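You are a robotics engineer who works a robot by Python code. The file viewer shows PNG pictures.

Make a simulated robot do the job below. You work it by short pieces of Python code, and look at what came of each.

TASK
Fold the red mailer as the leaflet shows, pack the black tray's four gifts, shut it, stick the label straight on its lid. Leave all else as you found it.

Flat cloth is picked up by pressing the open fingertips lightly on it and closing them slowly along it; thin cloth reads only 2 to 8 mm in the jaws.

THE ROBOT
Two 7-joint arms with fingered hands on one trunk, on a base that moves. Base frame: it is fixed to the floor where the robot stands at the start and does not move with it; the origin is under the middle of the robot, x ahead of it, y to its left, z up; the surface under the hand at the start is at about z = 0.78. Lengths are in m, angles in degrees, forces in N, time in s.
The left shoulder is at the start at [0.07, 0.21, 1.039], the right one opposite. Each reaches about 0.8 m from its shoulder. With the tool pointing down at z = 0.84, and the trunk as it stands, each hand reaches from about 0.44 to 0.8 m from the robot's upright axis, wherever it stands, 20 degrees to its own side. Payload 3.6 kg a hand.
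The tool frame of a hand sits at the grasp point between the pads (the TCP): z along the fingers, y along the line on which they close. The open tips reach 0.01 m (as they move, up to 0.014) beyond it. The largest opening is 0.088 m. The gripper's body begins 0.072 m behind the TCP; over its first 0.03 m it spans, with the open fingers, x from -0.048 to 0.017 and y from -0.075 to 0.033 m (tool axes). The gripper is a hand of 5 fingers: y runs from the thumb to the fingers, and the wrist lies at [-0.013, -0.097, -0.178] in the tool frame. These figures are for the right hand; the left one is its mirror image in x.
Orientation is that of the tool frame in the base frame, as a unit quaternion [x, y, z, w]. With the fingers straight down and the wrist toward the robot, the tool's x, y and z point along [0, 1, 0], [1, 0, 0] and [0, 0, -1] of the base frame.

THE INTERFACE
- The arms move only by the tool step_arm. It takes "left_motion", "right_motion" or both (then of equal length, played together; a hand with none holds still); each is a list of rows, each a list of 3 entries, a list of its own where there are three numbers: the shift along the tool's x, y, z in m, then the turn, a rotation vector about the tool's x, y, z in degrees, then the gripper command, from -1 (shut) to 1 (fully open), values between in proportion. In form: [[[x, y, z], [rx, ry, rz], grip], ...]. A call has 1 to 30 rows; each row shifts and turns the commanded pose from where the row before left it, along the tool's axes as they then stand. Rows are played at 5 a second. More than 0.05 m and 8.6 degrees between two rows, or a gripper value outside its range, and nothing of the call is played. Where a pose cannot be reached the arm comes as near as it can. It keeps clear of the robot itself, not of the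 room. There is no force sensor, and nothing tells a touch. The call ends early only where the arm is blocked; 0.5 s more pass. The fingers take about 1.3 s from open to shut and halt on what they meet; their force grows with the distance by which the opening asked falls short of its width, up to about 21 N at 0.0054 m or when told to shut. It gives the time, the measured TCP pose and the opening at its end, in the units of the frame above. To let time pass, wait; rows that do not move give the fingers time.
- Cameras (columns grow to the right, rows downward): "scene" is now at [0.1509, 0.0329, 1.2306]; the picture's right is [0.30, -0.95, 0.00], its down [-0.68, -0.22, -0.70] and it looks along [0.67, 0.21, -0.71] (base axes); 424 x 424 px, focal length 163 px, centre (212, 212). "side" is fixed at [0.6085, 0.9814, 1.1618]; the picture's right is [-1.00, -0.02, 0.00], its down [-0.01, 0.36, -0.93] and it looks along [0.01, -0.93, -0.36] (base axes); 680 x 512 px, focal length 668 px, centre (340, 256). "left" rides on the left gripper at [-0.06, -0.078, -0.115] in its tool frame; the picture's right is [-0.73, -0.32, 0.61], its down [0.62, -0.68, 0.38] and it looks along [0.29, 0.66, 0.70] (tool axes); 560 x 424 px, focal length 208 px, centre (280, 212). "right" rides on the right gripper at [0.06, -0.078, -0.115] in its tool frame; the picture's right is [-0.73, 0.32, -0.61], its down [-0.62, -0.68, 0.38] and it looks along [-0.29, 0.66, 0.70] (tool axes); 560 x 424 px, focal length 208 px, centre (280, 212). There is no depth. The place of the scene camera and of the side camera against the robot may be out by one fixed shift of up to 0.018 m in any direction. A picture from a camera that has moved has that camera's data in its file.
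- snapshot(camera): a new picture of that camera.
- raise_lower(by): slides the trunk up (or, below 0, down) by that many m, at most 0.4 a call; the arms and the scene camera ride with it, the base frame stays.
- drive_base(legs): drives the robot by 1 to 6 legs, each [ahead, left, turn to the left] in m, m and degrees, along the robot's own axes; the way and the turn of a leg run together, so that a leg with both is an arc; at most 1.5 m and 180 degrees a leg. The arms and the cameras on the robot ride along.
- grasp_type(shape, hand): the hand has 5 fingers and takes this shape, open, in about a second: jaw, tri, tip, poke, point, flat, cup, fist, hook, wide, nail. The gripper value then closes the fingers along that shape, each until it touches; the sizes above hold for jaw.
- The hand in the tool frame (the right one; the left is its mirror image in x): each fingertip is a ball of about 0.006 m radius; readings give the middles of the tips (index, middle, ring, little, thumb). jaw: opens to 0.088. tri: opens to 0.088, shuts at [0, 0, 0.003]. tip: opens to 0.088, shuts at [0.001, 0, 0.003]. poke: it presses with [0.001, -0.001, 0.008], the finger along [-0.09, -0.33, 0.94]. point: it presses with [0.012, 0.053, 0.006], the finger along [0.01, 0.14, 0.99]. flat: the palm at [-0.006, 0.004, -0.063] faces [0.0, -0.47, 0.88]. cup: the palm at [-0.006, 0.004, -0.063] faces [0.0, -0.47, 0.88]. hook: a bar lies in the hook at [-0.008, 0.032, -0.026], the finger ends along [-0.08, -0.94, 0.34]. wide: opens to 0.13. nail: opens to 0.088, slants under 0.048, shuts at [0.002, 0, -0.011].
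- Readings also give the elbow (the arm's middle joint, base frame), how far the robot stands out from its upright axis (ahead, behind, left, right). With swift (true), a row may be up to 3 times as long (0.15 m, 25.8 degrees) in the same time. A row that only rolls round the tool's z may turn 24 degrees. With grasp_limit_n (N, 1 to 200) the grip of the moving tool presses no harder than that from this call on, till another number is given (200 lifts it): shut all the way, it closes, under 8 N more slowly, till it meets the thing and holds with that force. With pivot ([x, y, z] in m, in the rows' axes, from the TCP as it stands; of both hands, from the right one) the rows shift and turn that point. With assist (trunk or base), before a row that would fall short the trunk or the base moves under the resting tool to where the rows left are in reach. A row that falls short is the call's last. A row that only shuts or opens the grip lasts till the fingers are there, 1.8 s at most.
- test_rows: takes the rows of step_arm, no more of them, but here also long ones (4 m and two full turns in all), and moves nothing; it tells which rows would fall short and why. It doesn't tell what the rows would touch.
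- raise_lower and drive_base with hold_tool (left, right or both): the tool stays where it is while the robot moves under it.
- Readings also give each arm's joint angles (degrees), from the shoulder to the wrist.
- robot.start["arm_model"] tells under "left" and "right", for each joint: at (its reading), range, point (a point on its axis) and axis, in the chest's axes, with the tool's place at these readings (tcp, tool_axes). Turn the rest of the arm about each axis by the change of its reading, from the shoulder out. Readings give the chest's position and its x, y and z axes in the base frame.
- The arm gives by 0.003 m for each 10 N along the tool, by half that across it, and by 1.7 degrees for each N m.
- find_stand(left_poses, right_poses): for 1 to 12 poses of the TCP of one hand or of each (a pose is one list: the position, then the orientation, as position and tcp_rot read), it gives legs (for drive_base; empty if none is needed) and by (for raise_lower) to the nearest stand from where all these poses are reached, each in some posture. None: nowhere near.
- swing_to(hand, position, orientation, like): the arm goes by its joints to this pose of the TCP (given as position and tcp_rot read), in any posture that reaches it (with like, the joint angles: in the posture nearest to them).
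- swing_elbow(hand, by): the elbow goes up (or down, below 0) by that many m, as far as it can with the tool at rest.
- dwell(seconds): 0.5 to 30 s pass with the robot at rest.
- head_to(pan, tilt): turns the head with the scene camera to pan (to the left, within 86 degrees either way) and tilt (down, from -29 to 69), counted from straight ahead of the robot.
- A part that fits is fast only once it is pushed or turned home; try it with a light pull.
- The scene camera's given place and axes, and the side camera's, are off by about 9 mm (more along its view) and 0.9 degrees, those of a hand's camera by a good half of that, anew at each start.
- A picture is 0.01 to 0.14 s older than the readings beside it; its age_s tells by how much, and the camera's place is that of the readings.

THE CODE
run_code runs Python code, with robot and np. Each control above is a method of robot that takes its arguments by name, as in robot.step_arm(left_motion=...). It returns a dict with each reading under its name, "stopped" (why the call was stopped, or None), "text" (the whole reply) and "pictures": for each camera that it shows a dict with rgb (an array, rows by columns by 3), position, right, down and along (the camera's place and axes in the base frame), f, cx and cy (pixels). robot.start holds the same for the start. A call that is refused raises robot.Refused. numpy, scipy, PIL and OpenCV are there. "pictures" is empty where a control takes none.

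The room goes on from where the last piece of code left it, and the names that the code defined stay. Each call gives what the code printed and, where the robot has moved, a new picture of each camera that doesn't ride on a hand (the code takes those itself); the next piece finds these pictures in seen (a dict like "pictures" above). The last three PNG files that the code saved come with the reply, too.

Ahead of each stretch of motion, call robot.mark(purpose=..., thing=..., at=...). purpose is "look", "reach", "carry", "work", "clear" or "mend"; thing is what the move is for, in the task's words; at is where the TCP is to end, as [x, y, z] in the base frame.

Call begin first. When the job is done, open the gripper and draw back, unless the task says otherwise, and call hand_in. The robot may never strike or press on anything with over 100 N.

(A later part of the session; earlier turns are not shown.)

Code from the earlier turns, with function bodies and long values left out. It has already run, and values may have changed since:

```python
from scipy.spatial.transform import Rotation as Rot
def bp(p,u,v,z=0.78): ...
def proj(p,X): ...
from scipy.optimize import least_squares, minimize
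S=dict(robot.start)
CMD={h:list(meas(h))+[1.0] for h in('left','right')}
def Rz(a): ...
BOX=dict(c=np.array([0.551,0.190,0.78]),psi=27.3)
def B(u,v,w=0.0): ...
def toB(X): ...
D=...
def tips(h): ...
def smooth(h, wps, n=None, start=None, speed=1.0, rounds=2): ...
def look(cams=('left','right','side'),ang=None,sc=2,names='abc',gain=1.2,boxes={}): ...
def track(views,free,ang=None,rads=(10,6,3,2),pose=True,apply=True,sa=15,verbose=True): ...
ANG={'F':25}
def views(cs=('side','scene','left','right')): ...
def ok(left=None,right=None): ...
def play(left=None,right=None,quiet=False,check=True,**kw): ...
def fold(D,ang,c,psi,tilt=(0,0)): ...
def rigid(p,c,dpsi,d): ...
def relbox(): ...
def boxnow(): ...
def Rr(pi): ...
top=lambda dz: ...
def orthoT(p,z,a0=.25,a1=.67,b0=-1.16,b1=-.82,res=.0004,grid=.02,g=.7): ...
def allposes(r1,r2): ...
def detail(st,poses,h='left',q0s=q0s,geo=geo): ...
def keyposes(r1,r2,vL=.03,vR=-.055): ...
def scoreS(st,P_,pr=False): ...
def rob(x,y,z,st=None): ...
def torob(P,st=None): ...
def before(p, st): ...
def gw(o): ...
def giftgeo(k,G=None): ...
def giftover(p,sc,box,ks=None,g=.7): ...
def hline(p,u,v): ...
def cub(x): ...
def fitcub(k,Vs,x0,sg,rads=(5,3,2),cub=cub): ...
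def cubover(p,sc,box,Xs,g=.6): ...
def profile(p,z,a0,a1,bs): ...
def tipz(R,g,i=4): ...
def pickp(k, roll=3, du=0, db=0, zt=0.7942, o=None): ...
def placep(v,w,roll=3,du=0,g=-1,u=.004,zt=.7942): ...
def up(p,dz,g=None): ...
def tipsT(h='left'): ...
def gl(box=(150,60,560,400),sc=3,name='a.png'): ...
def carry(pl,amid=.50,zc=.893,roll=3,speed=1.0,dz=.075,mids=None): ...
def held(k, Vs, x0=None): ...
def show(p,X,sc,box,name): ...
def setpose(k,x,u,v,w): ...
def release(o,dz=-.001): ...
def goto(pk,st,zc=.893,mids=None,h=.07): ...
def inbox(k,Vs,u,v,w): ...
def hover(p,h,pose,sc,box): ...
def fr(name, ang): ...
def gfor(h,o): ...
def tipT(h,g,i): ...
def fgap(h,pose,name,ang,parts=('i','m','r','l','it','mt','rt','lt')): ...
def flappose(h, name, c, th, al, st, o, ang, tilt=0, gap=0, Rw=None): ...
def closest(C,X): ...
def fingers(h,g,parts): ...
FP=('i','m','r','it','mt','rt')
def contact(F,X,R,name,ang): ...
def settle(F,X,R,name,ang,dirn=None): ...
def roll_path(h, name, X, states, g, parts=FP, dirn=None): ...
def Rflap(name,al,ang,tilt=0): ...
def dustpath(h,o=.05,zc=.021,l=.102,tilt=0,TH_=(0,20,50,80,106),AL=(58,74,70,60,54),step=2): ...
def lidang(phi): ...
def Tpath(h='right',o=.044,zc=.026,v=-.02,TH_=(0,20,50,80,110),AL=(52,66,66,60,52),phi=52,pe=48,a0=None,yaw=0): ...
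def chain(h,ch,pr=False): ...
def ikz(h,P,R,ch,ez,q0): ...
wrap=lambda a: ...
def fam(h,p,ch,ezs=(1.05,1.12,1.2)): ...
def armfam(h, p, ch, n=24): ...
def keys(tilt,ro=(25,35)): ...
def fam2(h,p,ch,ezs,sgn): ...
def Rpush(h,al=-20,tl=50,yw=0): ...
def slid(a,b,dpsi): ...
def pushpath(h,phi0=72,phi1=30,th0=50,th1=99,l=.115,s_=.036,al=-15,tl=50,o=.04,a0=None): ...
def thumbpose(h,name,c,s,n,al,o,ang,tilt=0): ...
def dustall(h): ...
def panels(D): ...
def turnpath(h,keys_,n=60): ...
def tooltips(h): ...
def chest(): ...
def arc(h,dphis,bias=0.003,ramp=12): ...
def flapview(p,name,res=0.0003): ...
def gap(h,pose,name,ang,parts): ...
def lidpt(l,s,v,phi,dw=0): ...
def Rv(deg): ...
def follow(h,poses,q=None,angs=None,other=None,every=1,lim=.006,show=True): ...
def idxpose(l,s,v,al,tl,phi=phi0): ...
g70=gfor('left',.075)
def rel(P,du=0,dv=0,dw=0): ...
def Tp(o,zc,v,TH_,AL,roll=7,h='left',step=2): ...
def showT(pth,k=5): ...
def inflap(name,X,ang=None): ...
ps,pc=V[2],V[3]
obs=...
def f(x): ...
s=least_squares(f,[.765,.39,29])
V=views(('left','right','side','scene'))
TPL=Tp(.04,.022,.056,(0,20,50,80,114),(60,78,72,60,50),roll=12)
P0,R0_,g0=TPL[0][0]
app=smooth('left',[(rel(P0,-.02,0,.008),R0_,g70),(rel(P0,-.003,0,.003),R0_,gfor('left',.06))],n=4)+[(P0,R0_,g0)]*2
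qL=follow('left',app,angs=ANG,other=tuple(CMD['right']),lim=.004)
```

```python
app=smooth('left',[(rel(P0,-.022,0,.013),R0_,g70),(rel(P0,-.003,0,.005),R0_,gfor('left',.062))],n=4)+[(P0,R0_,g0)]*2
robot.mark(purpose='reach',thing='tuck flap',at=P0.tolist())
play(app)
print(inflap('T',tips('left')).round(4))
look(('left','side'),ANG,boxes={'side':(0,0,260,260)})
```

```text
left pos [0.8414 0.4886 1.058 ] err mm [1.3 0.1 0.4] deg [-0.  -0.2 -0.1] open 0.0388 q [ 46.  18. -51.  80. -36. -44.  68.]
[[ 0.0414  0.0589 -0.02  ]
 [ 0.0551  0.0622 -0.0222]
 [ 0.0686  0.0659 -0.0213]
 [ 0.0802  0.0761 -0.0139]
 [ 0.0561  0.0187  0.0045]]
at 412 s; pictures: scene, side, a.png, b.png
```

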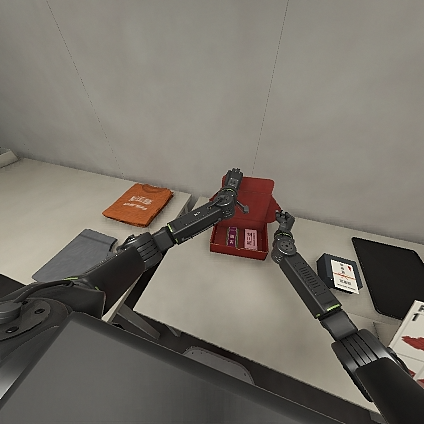

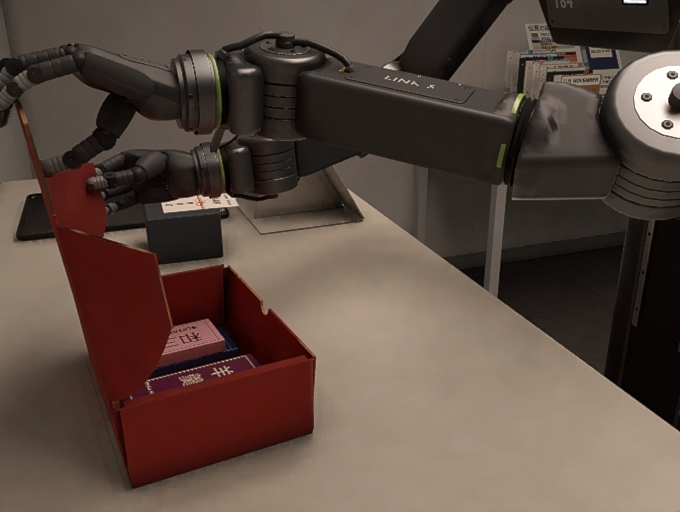

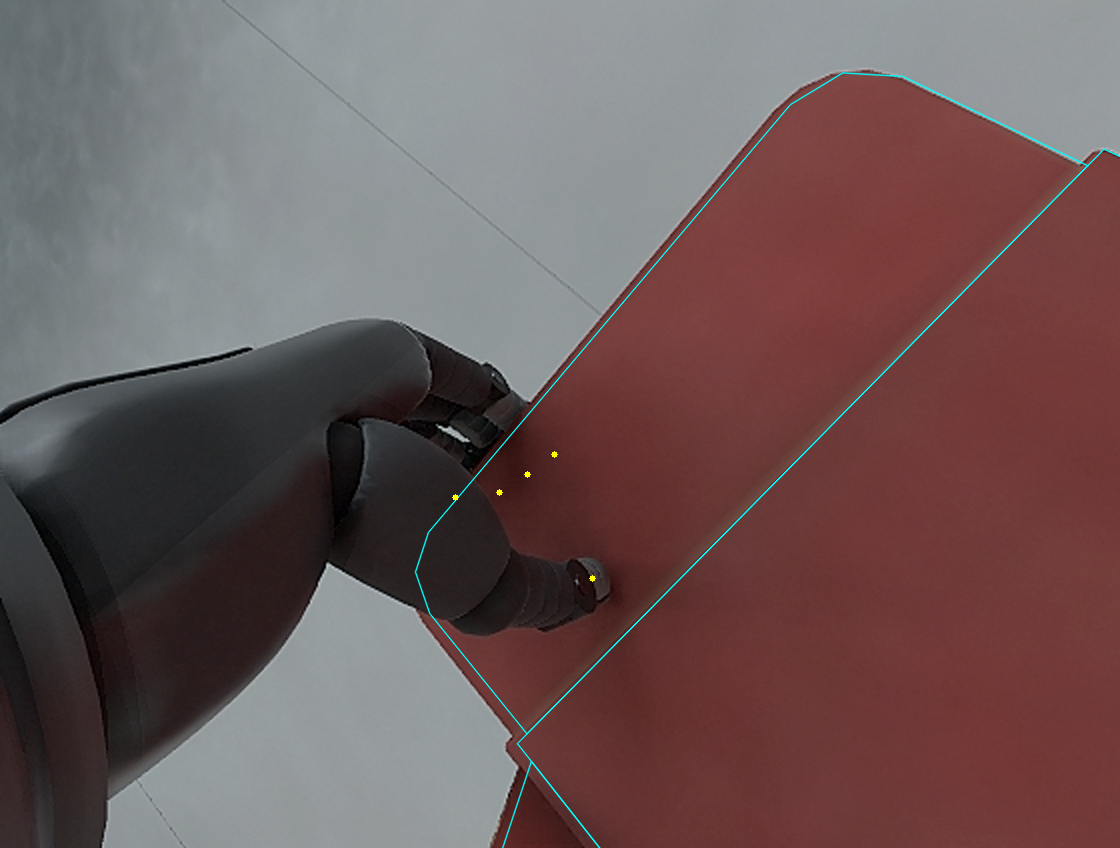

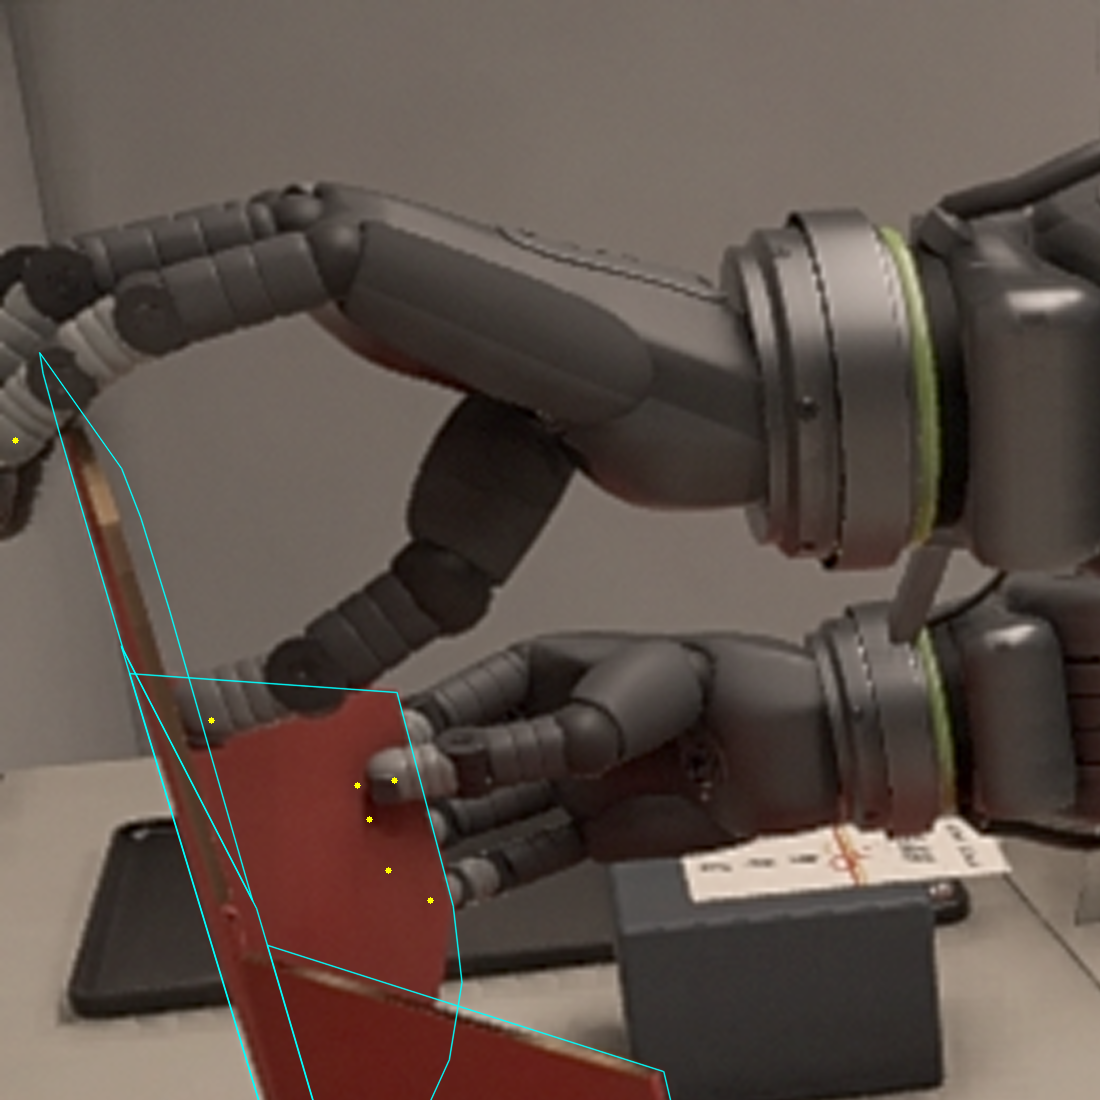

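```python
rows=[p[0] for p in TPL[2:19:2]]
robot.mark(purpose='work',thing='tuck flap',at=rows[-1][0].tolist())
play(rows)
V=views(('left','right','side','scene'))
x=track(V,['lid','Dl','Dr','T'],ang=dict(ANG,T=34),apply=False)
look(('left','right','side'),dict(ANG,T=36),boxes={'side':(0,0,380,500)})
```

```text
left pos [0.8101 0.4702 1.0548] err mm [ 0.2 -1.3  3.9] deg [-0.3 -0.3  0.3] open 0.042 q [ 38.  19. -52.  82. -69. -46.  89.]
fit [0.7739 0.394 ] 31.0 {'lid': (3.6, 0), 'Dl': (48.3, 24), 'Dr': (59.9, 29), 'T': (12.1, 47)} [29, 21, 10, 68] res 0.4
at 414 s; pictures: scene, side, a.png, b.png, c.png
```

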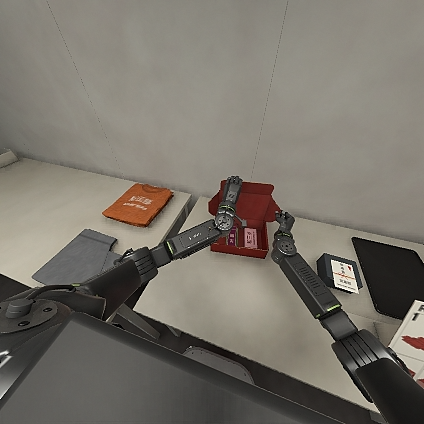

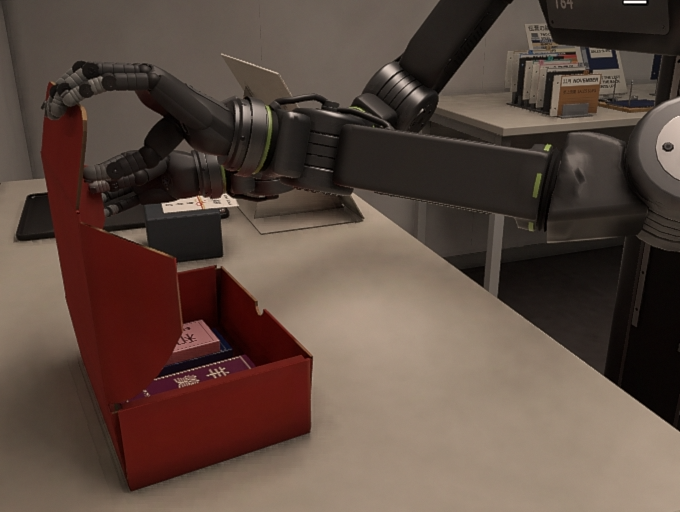

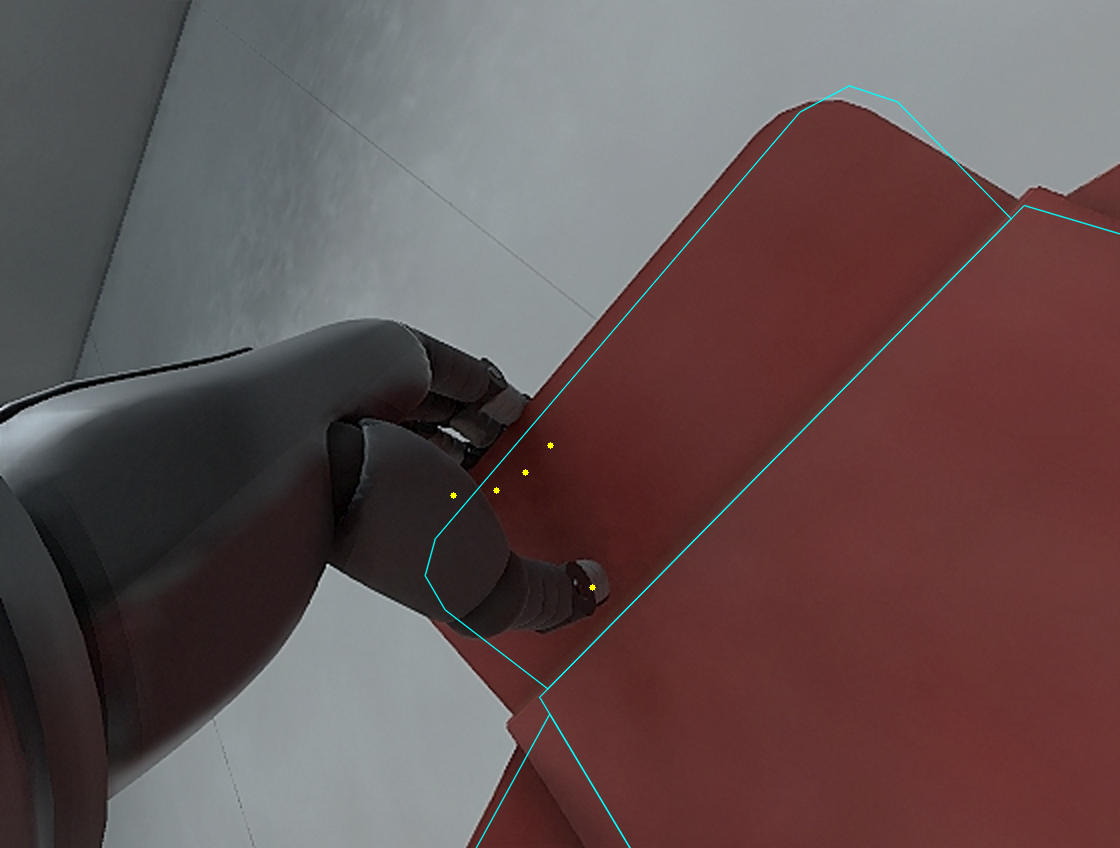

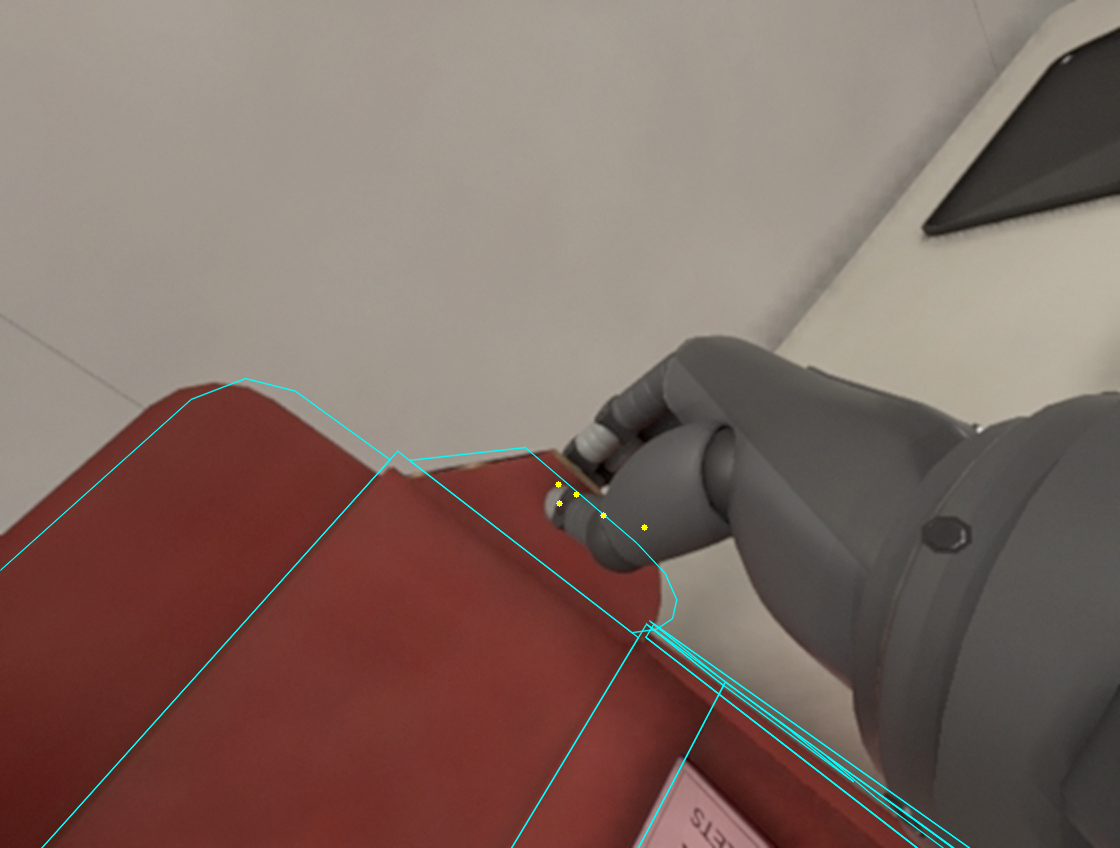

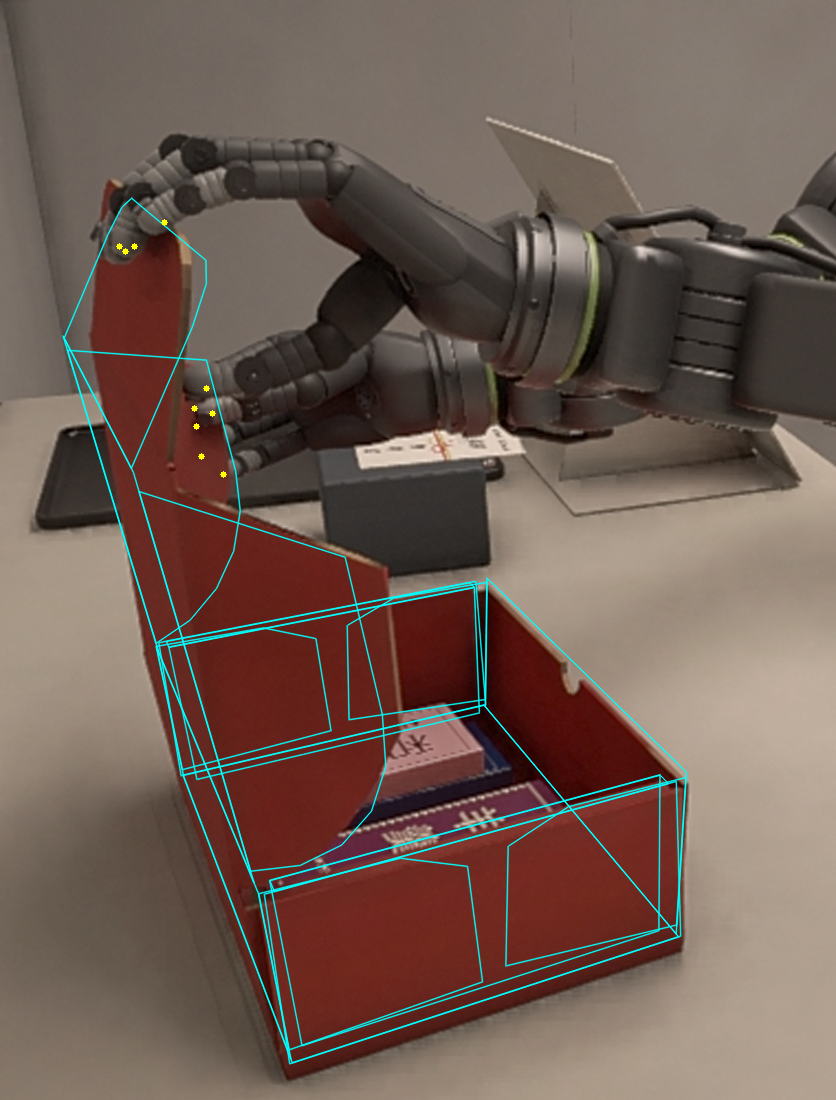

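```python
BOX['c'][:2]=(0.772,0.393);BOX['psi']=30.8
x=track(V,['lid','Dl','Dr','T'],ang=dict(ANG,lid=3.,T=12,Dl=49,Dr=60),rads=(6,4,3,2),apply=True)
vh=(B(0,1,0)-B(0,0,0));uh=(B(1,0,0)-B(0,0,0));phi0=92-ANG['lid']
print(inflap('T',tips('left')).round(4));print(inflap('Dr',tips('right')).round(4))
def aboutT(pose,a0,a1):
    T0=fold(D,a0,BOX['c'],BOX['psi'])[1]['T'];T1=fold(D,a1,BOX['c'],BOX['psi'])[1]['T'];R=T1[0]@T0[0].T
    return (R@(pose[0]-T0[1])+T1[1],R@pose[1],pose[2])
Pm=(CMD['left'][0]+np.array([0,0,.002]),CMD['left'][1],CMD['left'][2])
st=[dict(ANG,T=ANG['T']+26*s,lid=ANG['lid']-3*s) for s in np.linspace(0,1,7)[1:]]
rows=[aboutT(Pm,ANG,a) for a in st]
follow('left',rows,None,st,other=tuple(CMD['right']),lim=.004);print(ok(rows))
look(('left','side'),ANG,boxes={'side':(0,0,380,500)})
```

```text
fit [0.7738 0.3939] 31.0 {'lid': (3.5, 0), 'Dl': (48.2, 23), 'Dr': (59.9, 29), 'T': (12.0, 47)} [29, 21, 10, 67] res 0.42
[[ 0.0356  0.0573 -0.0171]
 [ 0.0502  0.0574 -0.0172]
 [ 0.0638  0.061  -0.0168]
 [ 0.0755  0.0716 -0.0104]
 [ 0.0527  0.0131  0.0135]]
[[ 0.114   0.0531 -0.005 ]
 [ 0.1048  0.0545 -0.0062]
 [ 0.0889  0.0556 -0.0068]
 [ 0.0764  0.0673 -0.006 ]
 [ 0.1123  0.056   0.0041]]
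0 [0.07  0.048 0.269] [ 38  19 -54  79 -76 -47  96]  {} ['T~lt -3']
1 [0.069 0.048 0.268] [ 39  19 -56  76 -82 -50 102]  {} ['T~lt -3']
2 [0.069 0.048 0.267] [ 40  18 -58  72 -88 -53 108]  {} ['T~lt -3']
3 [0.068 0.048 0.266] [ 41  17 -60  68 -94 -56 113]  {} ['T~lt -3']
4 [0.068 0.048 0.265] [  38   14  -55   64 -105  -56  119]  {} ['T~lt -3']
5 [0.067 0.048 0.263] [  36   10  -48   58 -118  -56  126]  {} ['T~lt -3']
OK
at 414 s; pictures: scene, side, a.png, b.png
```

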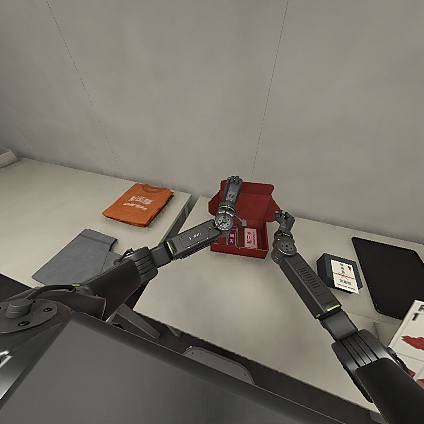

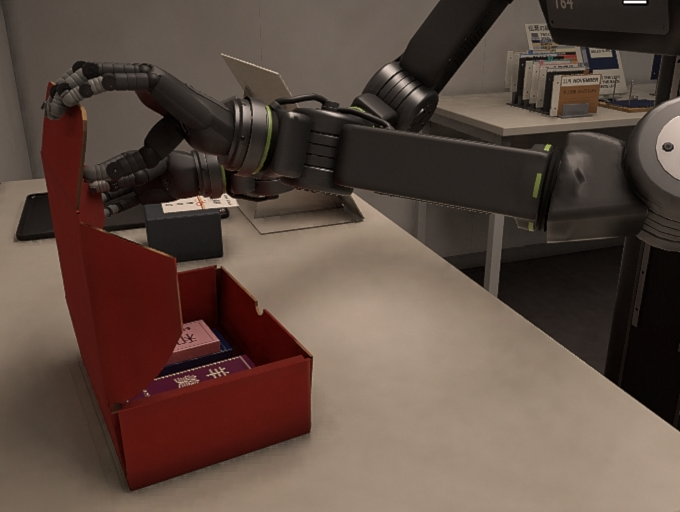

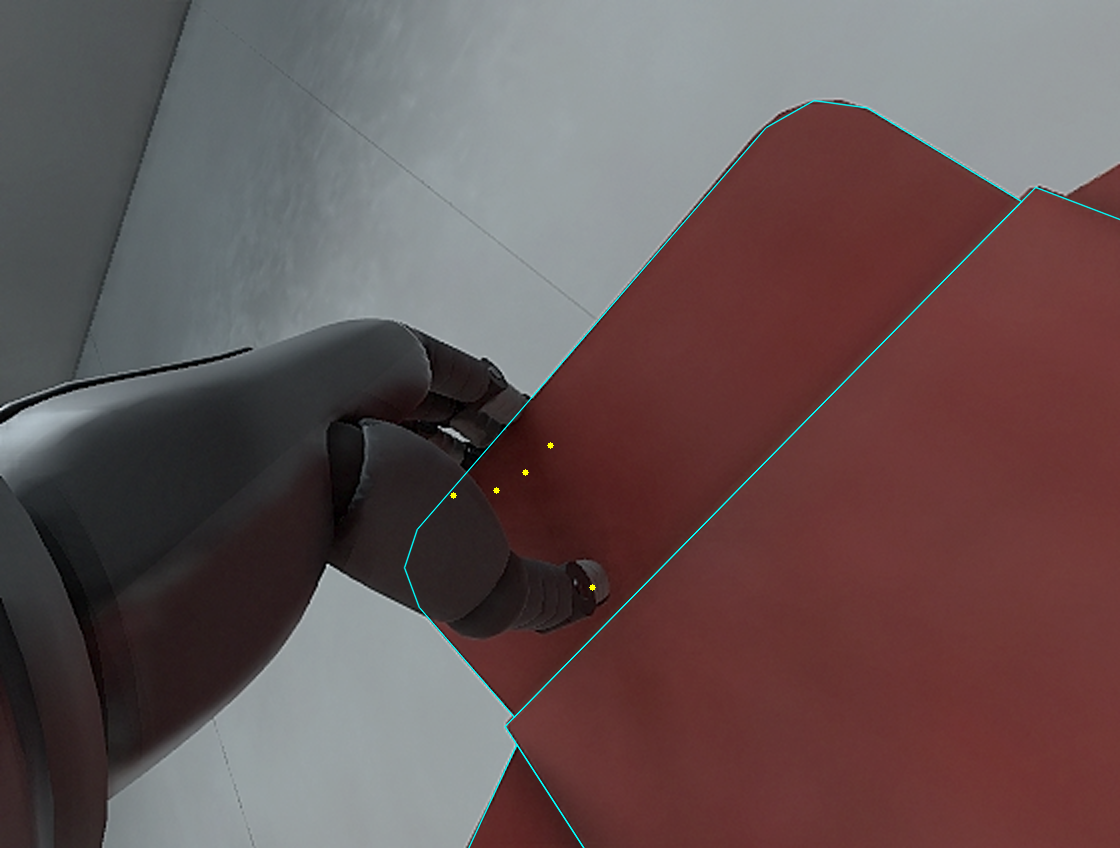

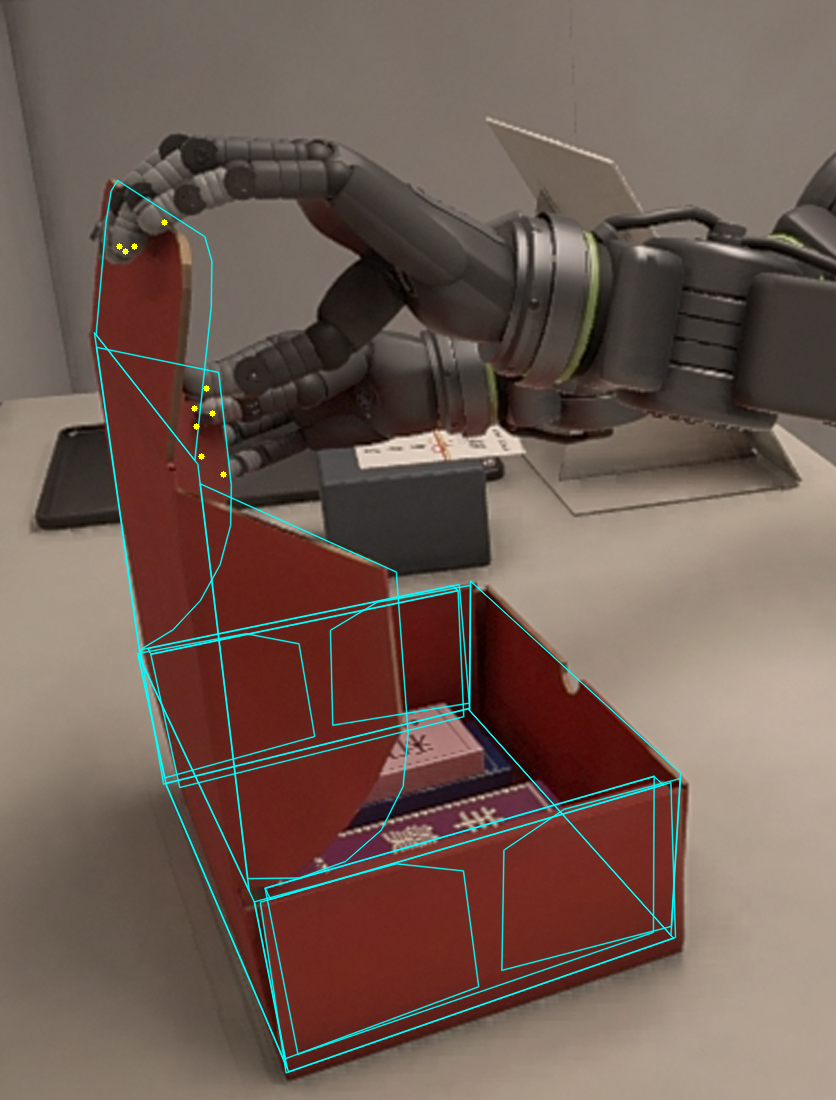

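```python
st=[dict(ANG,T=ANG['T']+23*s,lid=ANG['lid']-3*s) for s in np.linspace(0,1,6)[1:]]
rows=[aboutT(Pm,ANG,a) for a in st]
robot.mark(purpose='work',thing='tuck flap',at=rows[-1][0].tolist())
play(rows)
V=views(('left','right','side','scene'))
x=track(V,['lid','Dl','Dr','T'],ang=dict(ANG,T=30,lid=2),apply=False)
look(('left','right','side'),dict(ANG,lid=x[3],T=x[6]),boxes={'side':(0,0,380,500)})
```

```text
left pos [0.8081 0.4689 1.0504] err mm [ 0.3 -1.4  2.5] deg [-0.3  0.1  0. ] open 0.0391 q [  41.   15.  -61.   64. -100.  -60.  118.]
fit [0.7732 0.3936] 31.8 {'lid': (1.1, 0), 'Dl': (45.4, 21), 'Dr': (64.3, 31), 'T': (38.2, 28)} [26, 19, 19, 60] res 0.64
at 416 s; pictures: scene, side, a.png, b.png, c.png
```

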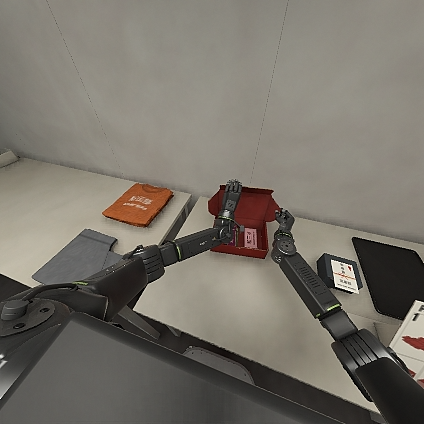

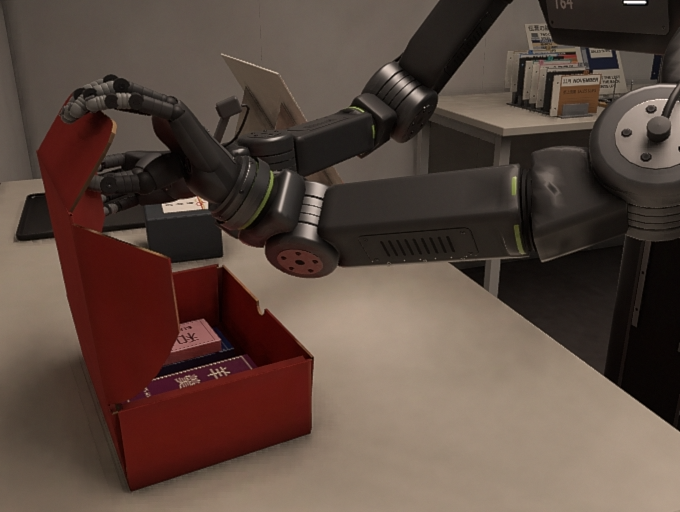

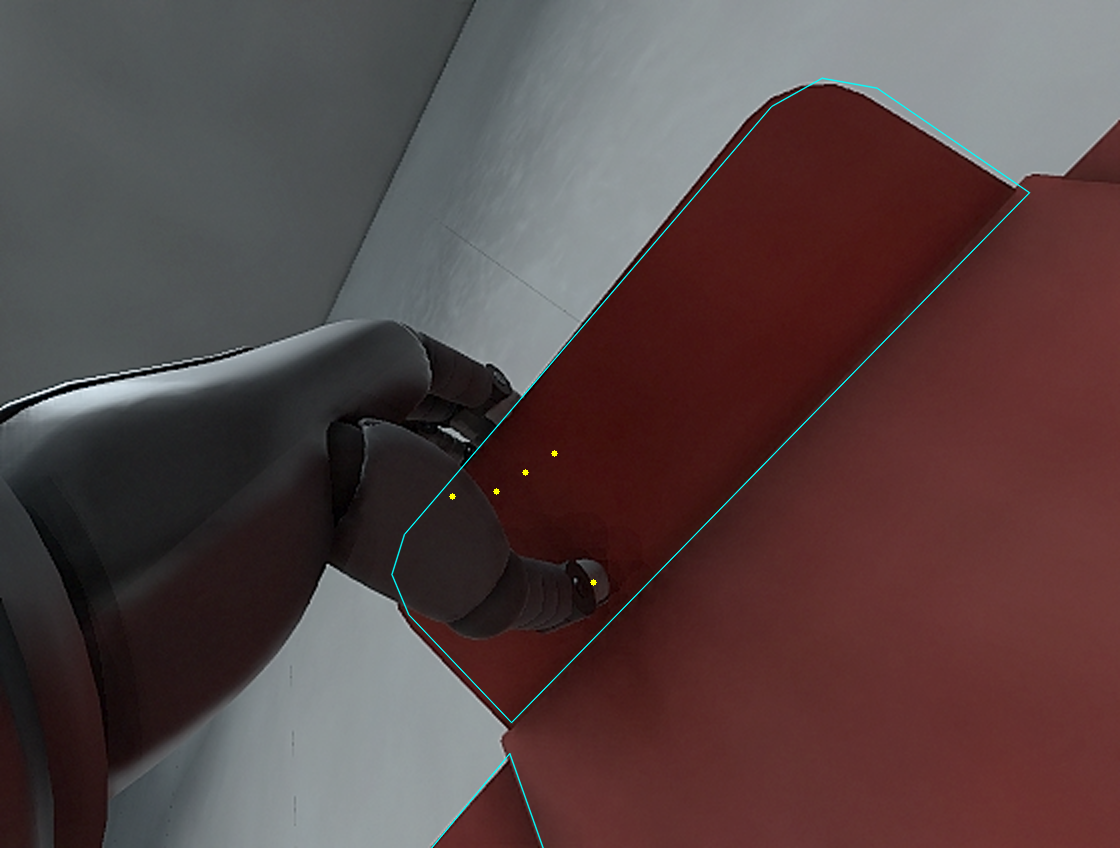

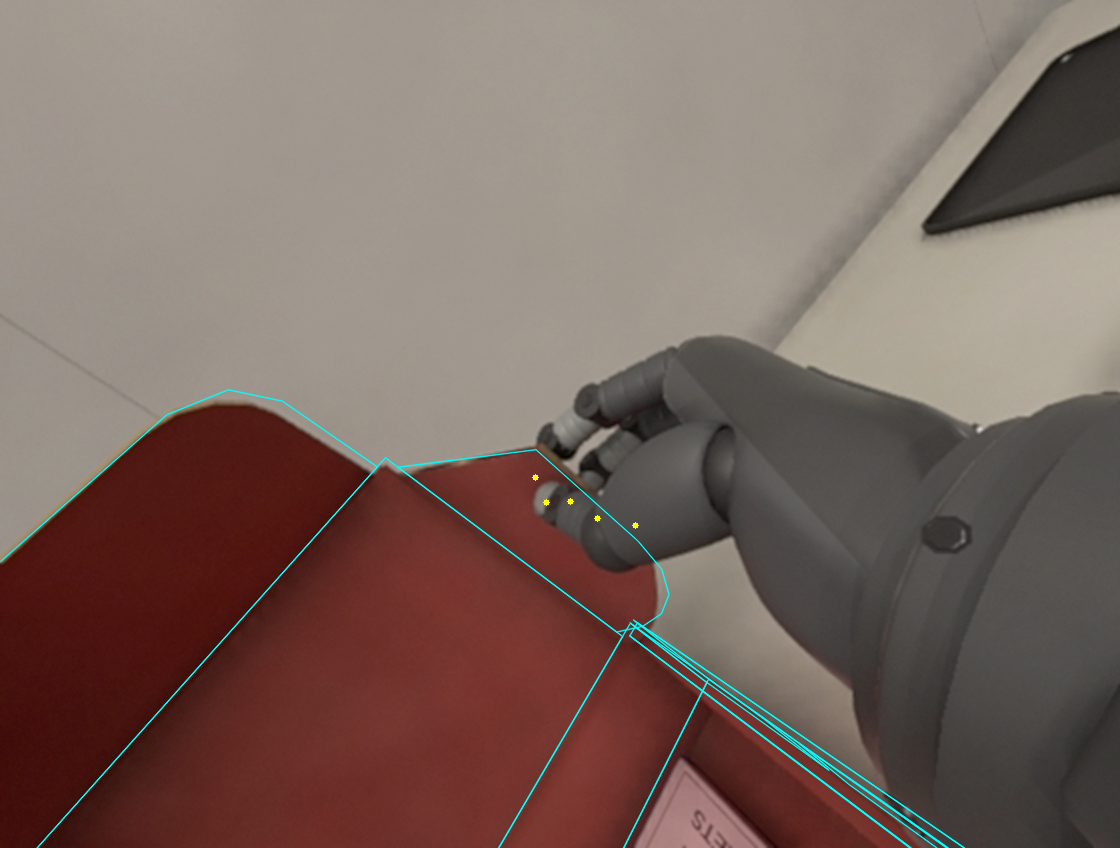

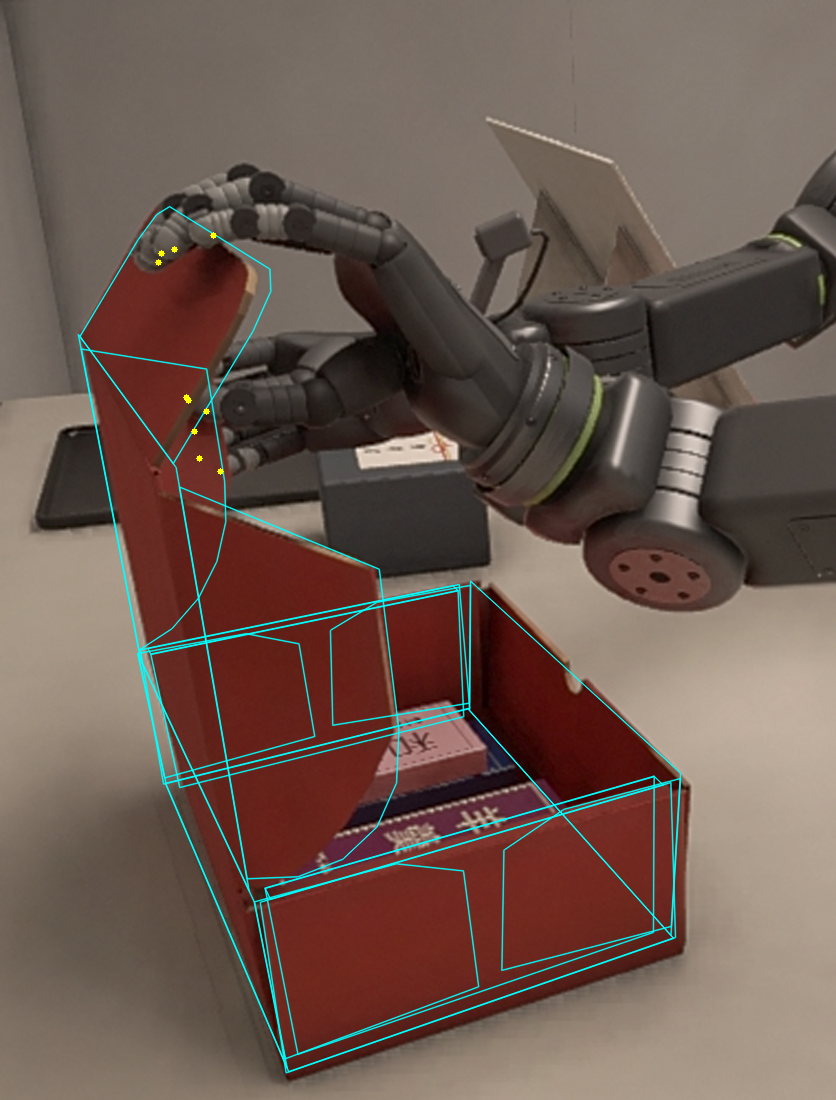

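```python
BOX['c'][:2]=(0.7725,0.3938);BOX['psi']=30.2;ANG.update(lid=0.3,T=36,Dl=48,Dr=62)
vh=(B(0,1,0)-B(0,0,0));uh=(B(1,0,0)-B(0,0,0));phi0=92-ANG['lid']
print(tooltips('right').round(4),S['right_opening']);print(inflap('Dr',tips('right')).round(4));print(inflap('T',tips('left')).round(4))
from scipy.interpolate import PchipInterpolator
Z12=Rot.from_rotvec([0,0,np.radians(12)]).as_matrix();Rc=CMD['left'][1]
als=np.arange(60,110,.5);al0=als[np.argmin([Rot.from_matrix(Rc@(Rflap('T',a,ANG)@Z12).T).magnitude() for a in als])];dR=Rot.from_matrix(Rc@(Rflap('T',al0,ANG)@Z12).T).as_rotvec();print(al0,np.degrees(dR))
f=PchipInterpolator((36,60,90,118),(al0,86,66,48));fr_=PchipInterpolator((36,60,118),(12,10,5))
st=[(dict(ANG,T=t,lid=np.interp(t,(36,60),(.3,-1))),Rot.from_rotvec(dR*max(0,1-(t-36)/30)).as_matrix()@Rflap('T',f(t),ANG)@Rot.from_rotvec([0,0,np.radians(fr_(t))]).as_matrix()) for t in np.arange(36,118.1,2)]
T2=roll_path('left','T',np.array(CMD['left'][0]),st,CMD['left'][2],parts=FP+('l','lt'));showT(T2,5);print((T2[0][0][0]-CMD['left'][0]).round(4))
follow('left',[p[0] for p in T2[::5]],None,[p[1] for p in T2[::5]],other=tuple(CMD['right']),lim=.004);print(ok([p[0] for p in T2[2::3]]))
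```

```text
[[ 0.009   0.0066  0.0028]
 [-0.0088  0.0076  0.002 ]
 [-0.0234  0.0089  0.0021]
 [-0.0347  0.0101 -0.0088]
 [ 0.0022 -0.0018 -0.0009]] 0.006
[[ 0.1183  0.0516 -0.0041]
 [ 0.1006  0.0535 -0.0052]
 [ 0.086   0.0543 -0.0067]
 [ 0.0754  0.0659 -0.0077]
 [ 0.1117  0.0555  0.0043]]
[[ 0.0363  0.0535 -0.0152]
 [ 0.0505  0.0577 -0.0189]
 [ 0.064   0.0614 -0.0184]
 [ 0.0756  0.0722 -0.0121]
 [ 0.0518  0.015   0.0121]]
91.0 [ 0.59203771  0.07055535 -0.69187087]
36 [0.07  0.048 0.268] lt s_f 0.071 thumb s,n 0.015 0.010 gaps [np.float64(3.2), np.float64(0.7), np.float64(7.0), np.float64(5.3), np.float64(-0.0)]
46 [0.062 0.048 0.261] lt s_f 0.071 thumb s,n 0.019 0.020 gaps [np.float64(12.9), np.float64(1.6), np.float64(7.6), np.float64(5.6), np.float64(-0.0)]
56 [0.054 0.047 0.252] lt s_f 0.070 thumb s,n 0.025 0.030 gaps [np.float64(22.8), np.float64(2.4), np.float64(5.6), np.float64(5.9), np.float64(-0.0)]
66 [0.047 0.047 0.243] it s_f 0.049 thumb s,n 0.034 0.038 gaps [np.float64(31.1), np.float64(-0.0), np.float64(2.5), np.float64(3.3), np.float64(0.7)]
76 [0.041 0.047 0.236] it s_f 0.048 thumb s,n 0.047 0.041 gaps [np.float64(31.2), np.float64(-0.0), np.float64(2.3), np.float64(3.7), np.float64(4.6)]
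86 [0.037 0.047 0.229] it s_f 0.046 thumb s,n 0.060 0.039 gaps [np.float64(24.5), np.float64(-0.0), np.float64(1.9), np.float64(3.8), np.float64(8.4)]
96 [0.034 0.046 0.223] it s_f 0.044 thumb s,n 0.071 0.033 gaps [np.float64(18.5), np.float64(-0.0), np.float64(1.3), np.float64(3.6), np.float64(11.3)]
106 [0.033 0.046 0.217] it s_f 0.042 thumb s,n 0.081 0.023 gaps [np.float64(14.0), np.float64(-0.0), np.float64(0.7), np.float64(3.2), np.float64(13.4)]
116 [0.033 0.046 0.212] it s_f 0.040 thumb s,n 0.086 0.011 gaps [np.float64(10.7), np.float64(-0.0), np.float64(0.1), np.float64(2.7), np.float64(14.7)]
[0.0011 0.0006 0.0037]
0 [0.07  0.048 0.268] [  38   14  -54   63 -106  -56  120]  {} ['T~lt 1']
1 [0.062 0.048 0.261] [  36   14  -54   65 -106  -56  119]  {} ['T~lt 1']
2 [0.054 0.047 0.252] [  34   14  -52   68 -103  -55  116]  {} ['T~lt 1']
3 [0.047 0.047 0.243] [ 32  14 -51  72 -99 -53 111]  {} ['T~it 1']
4 [0.041 0.047 0.236] [ 29  14 -47  79 -90 -48 102]  {} ['T~it 1']
5 [0.037 0.047 0.229] [ 27  14 -45  84 -77 -46  90]  {} ['T~it 1']
6 [0.034 0.046 0.223] [ 27  14 -44  88 -64 -46  80]  {} ['T~it 1']
7 [0.033 0.046 0.217] [ 28  14 -43  90 -53 -48  71]  {} ['T~it 1']
8 [0.033 0.046 0.212] [ 29  14 -43  91 -42 -52  65]  {} ['T~it 1']
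OK
at 416 s; pictures: scene, side
```

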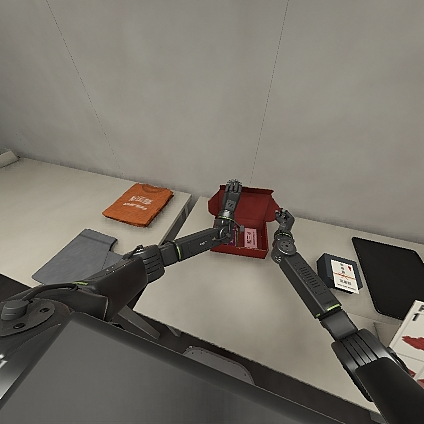

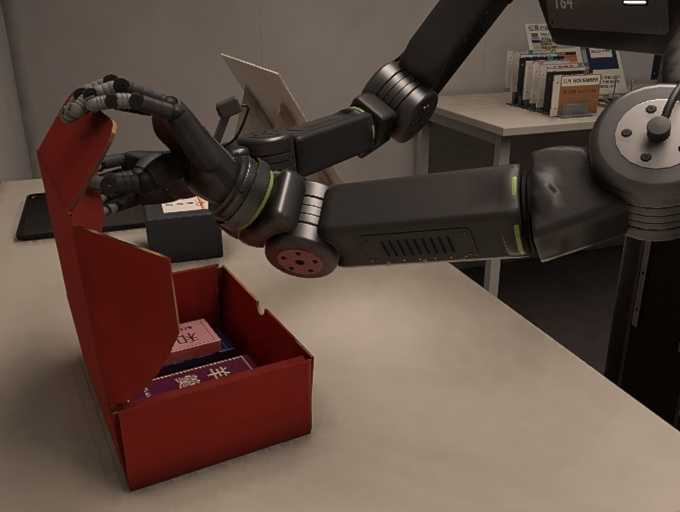

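```python
rows=[p[0] for p in T2[2:23:4]]
robot.mark(purpose='work',thing='tuck flap',at=T2[-1][0][0].tolist())
play(rows)
V=views(('left','right','side','scene'))
x=track(V,['lid','Dl','Dr','T'],ang=dict(ANG,T=75,lid=0),apply=False)
look(('left','right','side'),T2[22][1],boxes={'side':(0,0,380,500)})
```

```text
left pos [0.7826 0.4538 1.0168] err mm [-0.2 -0.   0.3] deg [ 0.  -0.1 -0.1] open 0.0414 q [ 32.  17. -53.  81. -80. -52.  98.]
fit [0.7586 0.3891] 29.6 {'lid': (-4.6, 0), 'Dl': (51.1, 23), 'Dr': (63.6, 15), 'T': (64.5, 45)} [33, 20, 23, 46] res 0.34
at 418 s; pictures: scene, side, a.png, b.png, c.png
```

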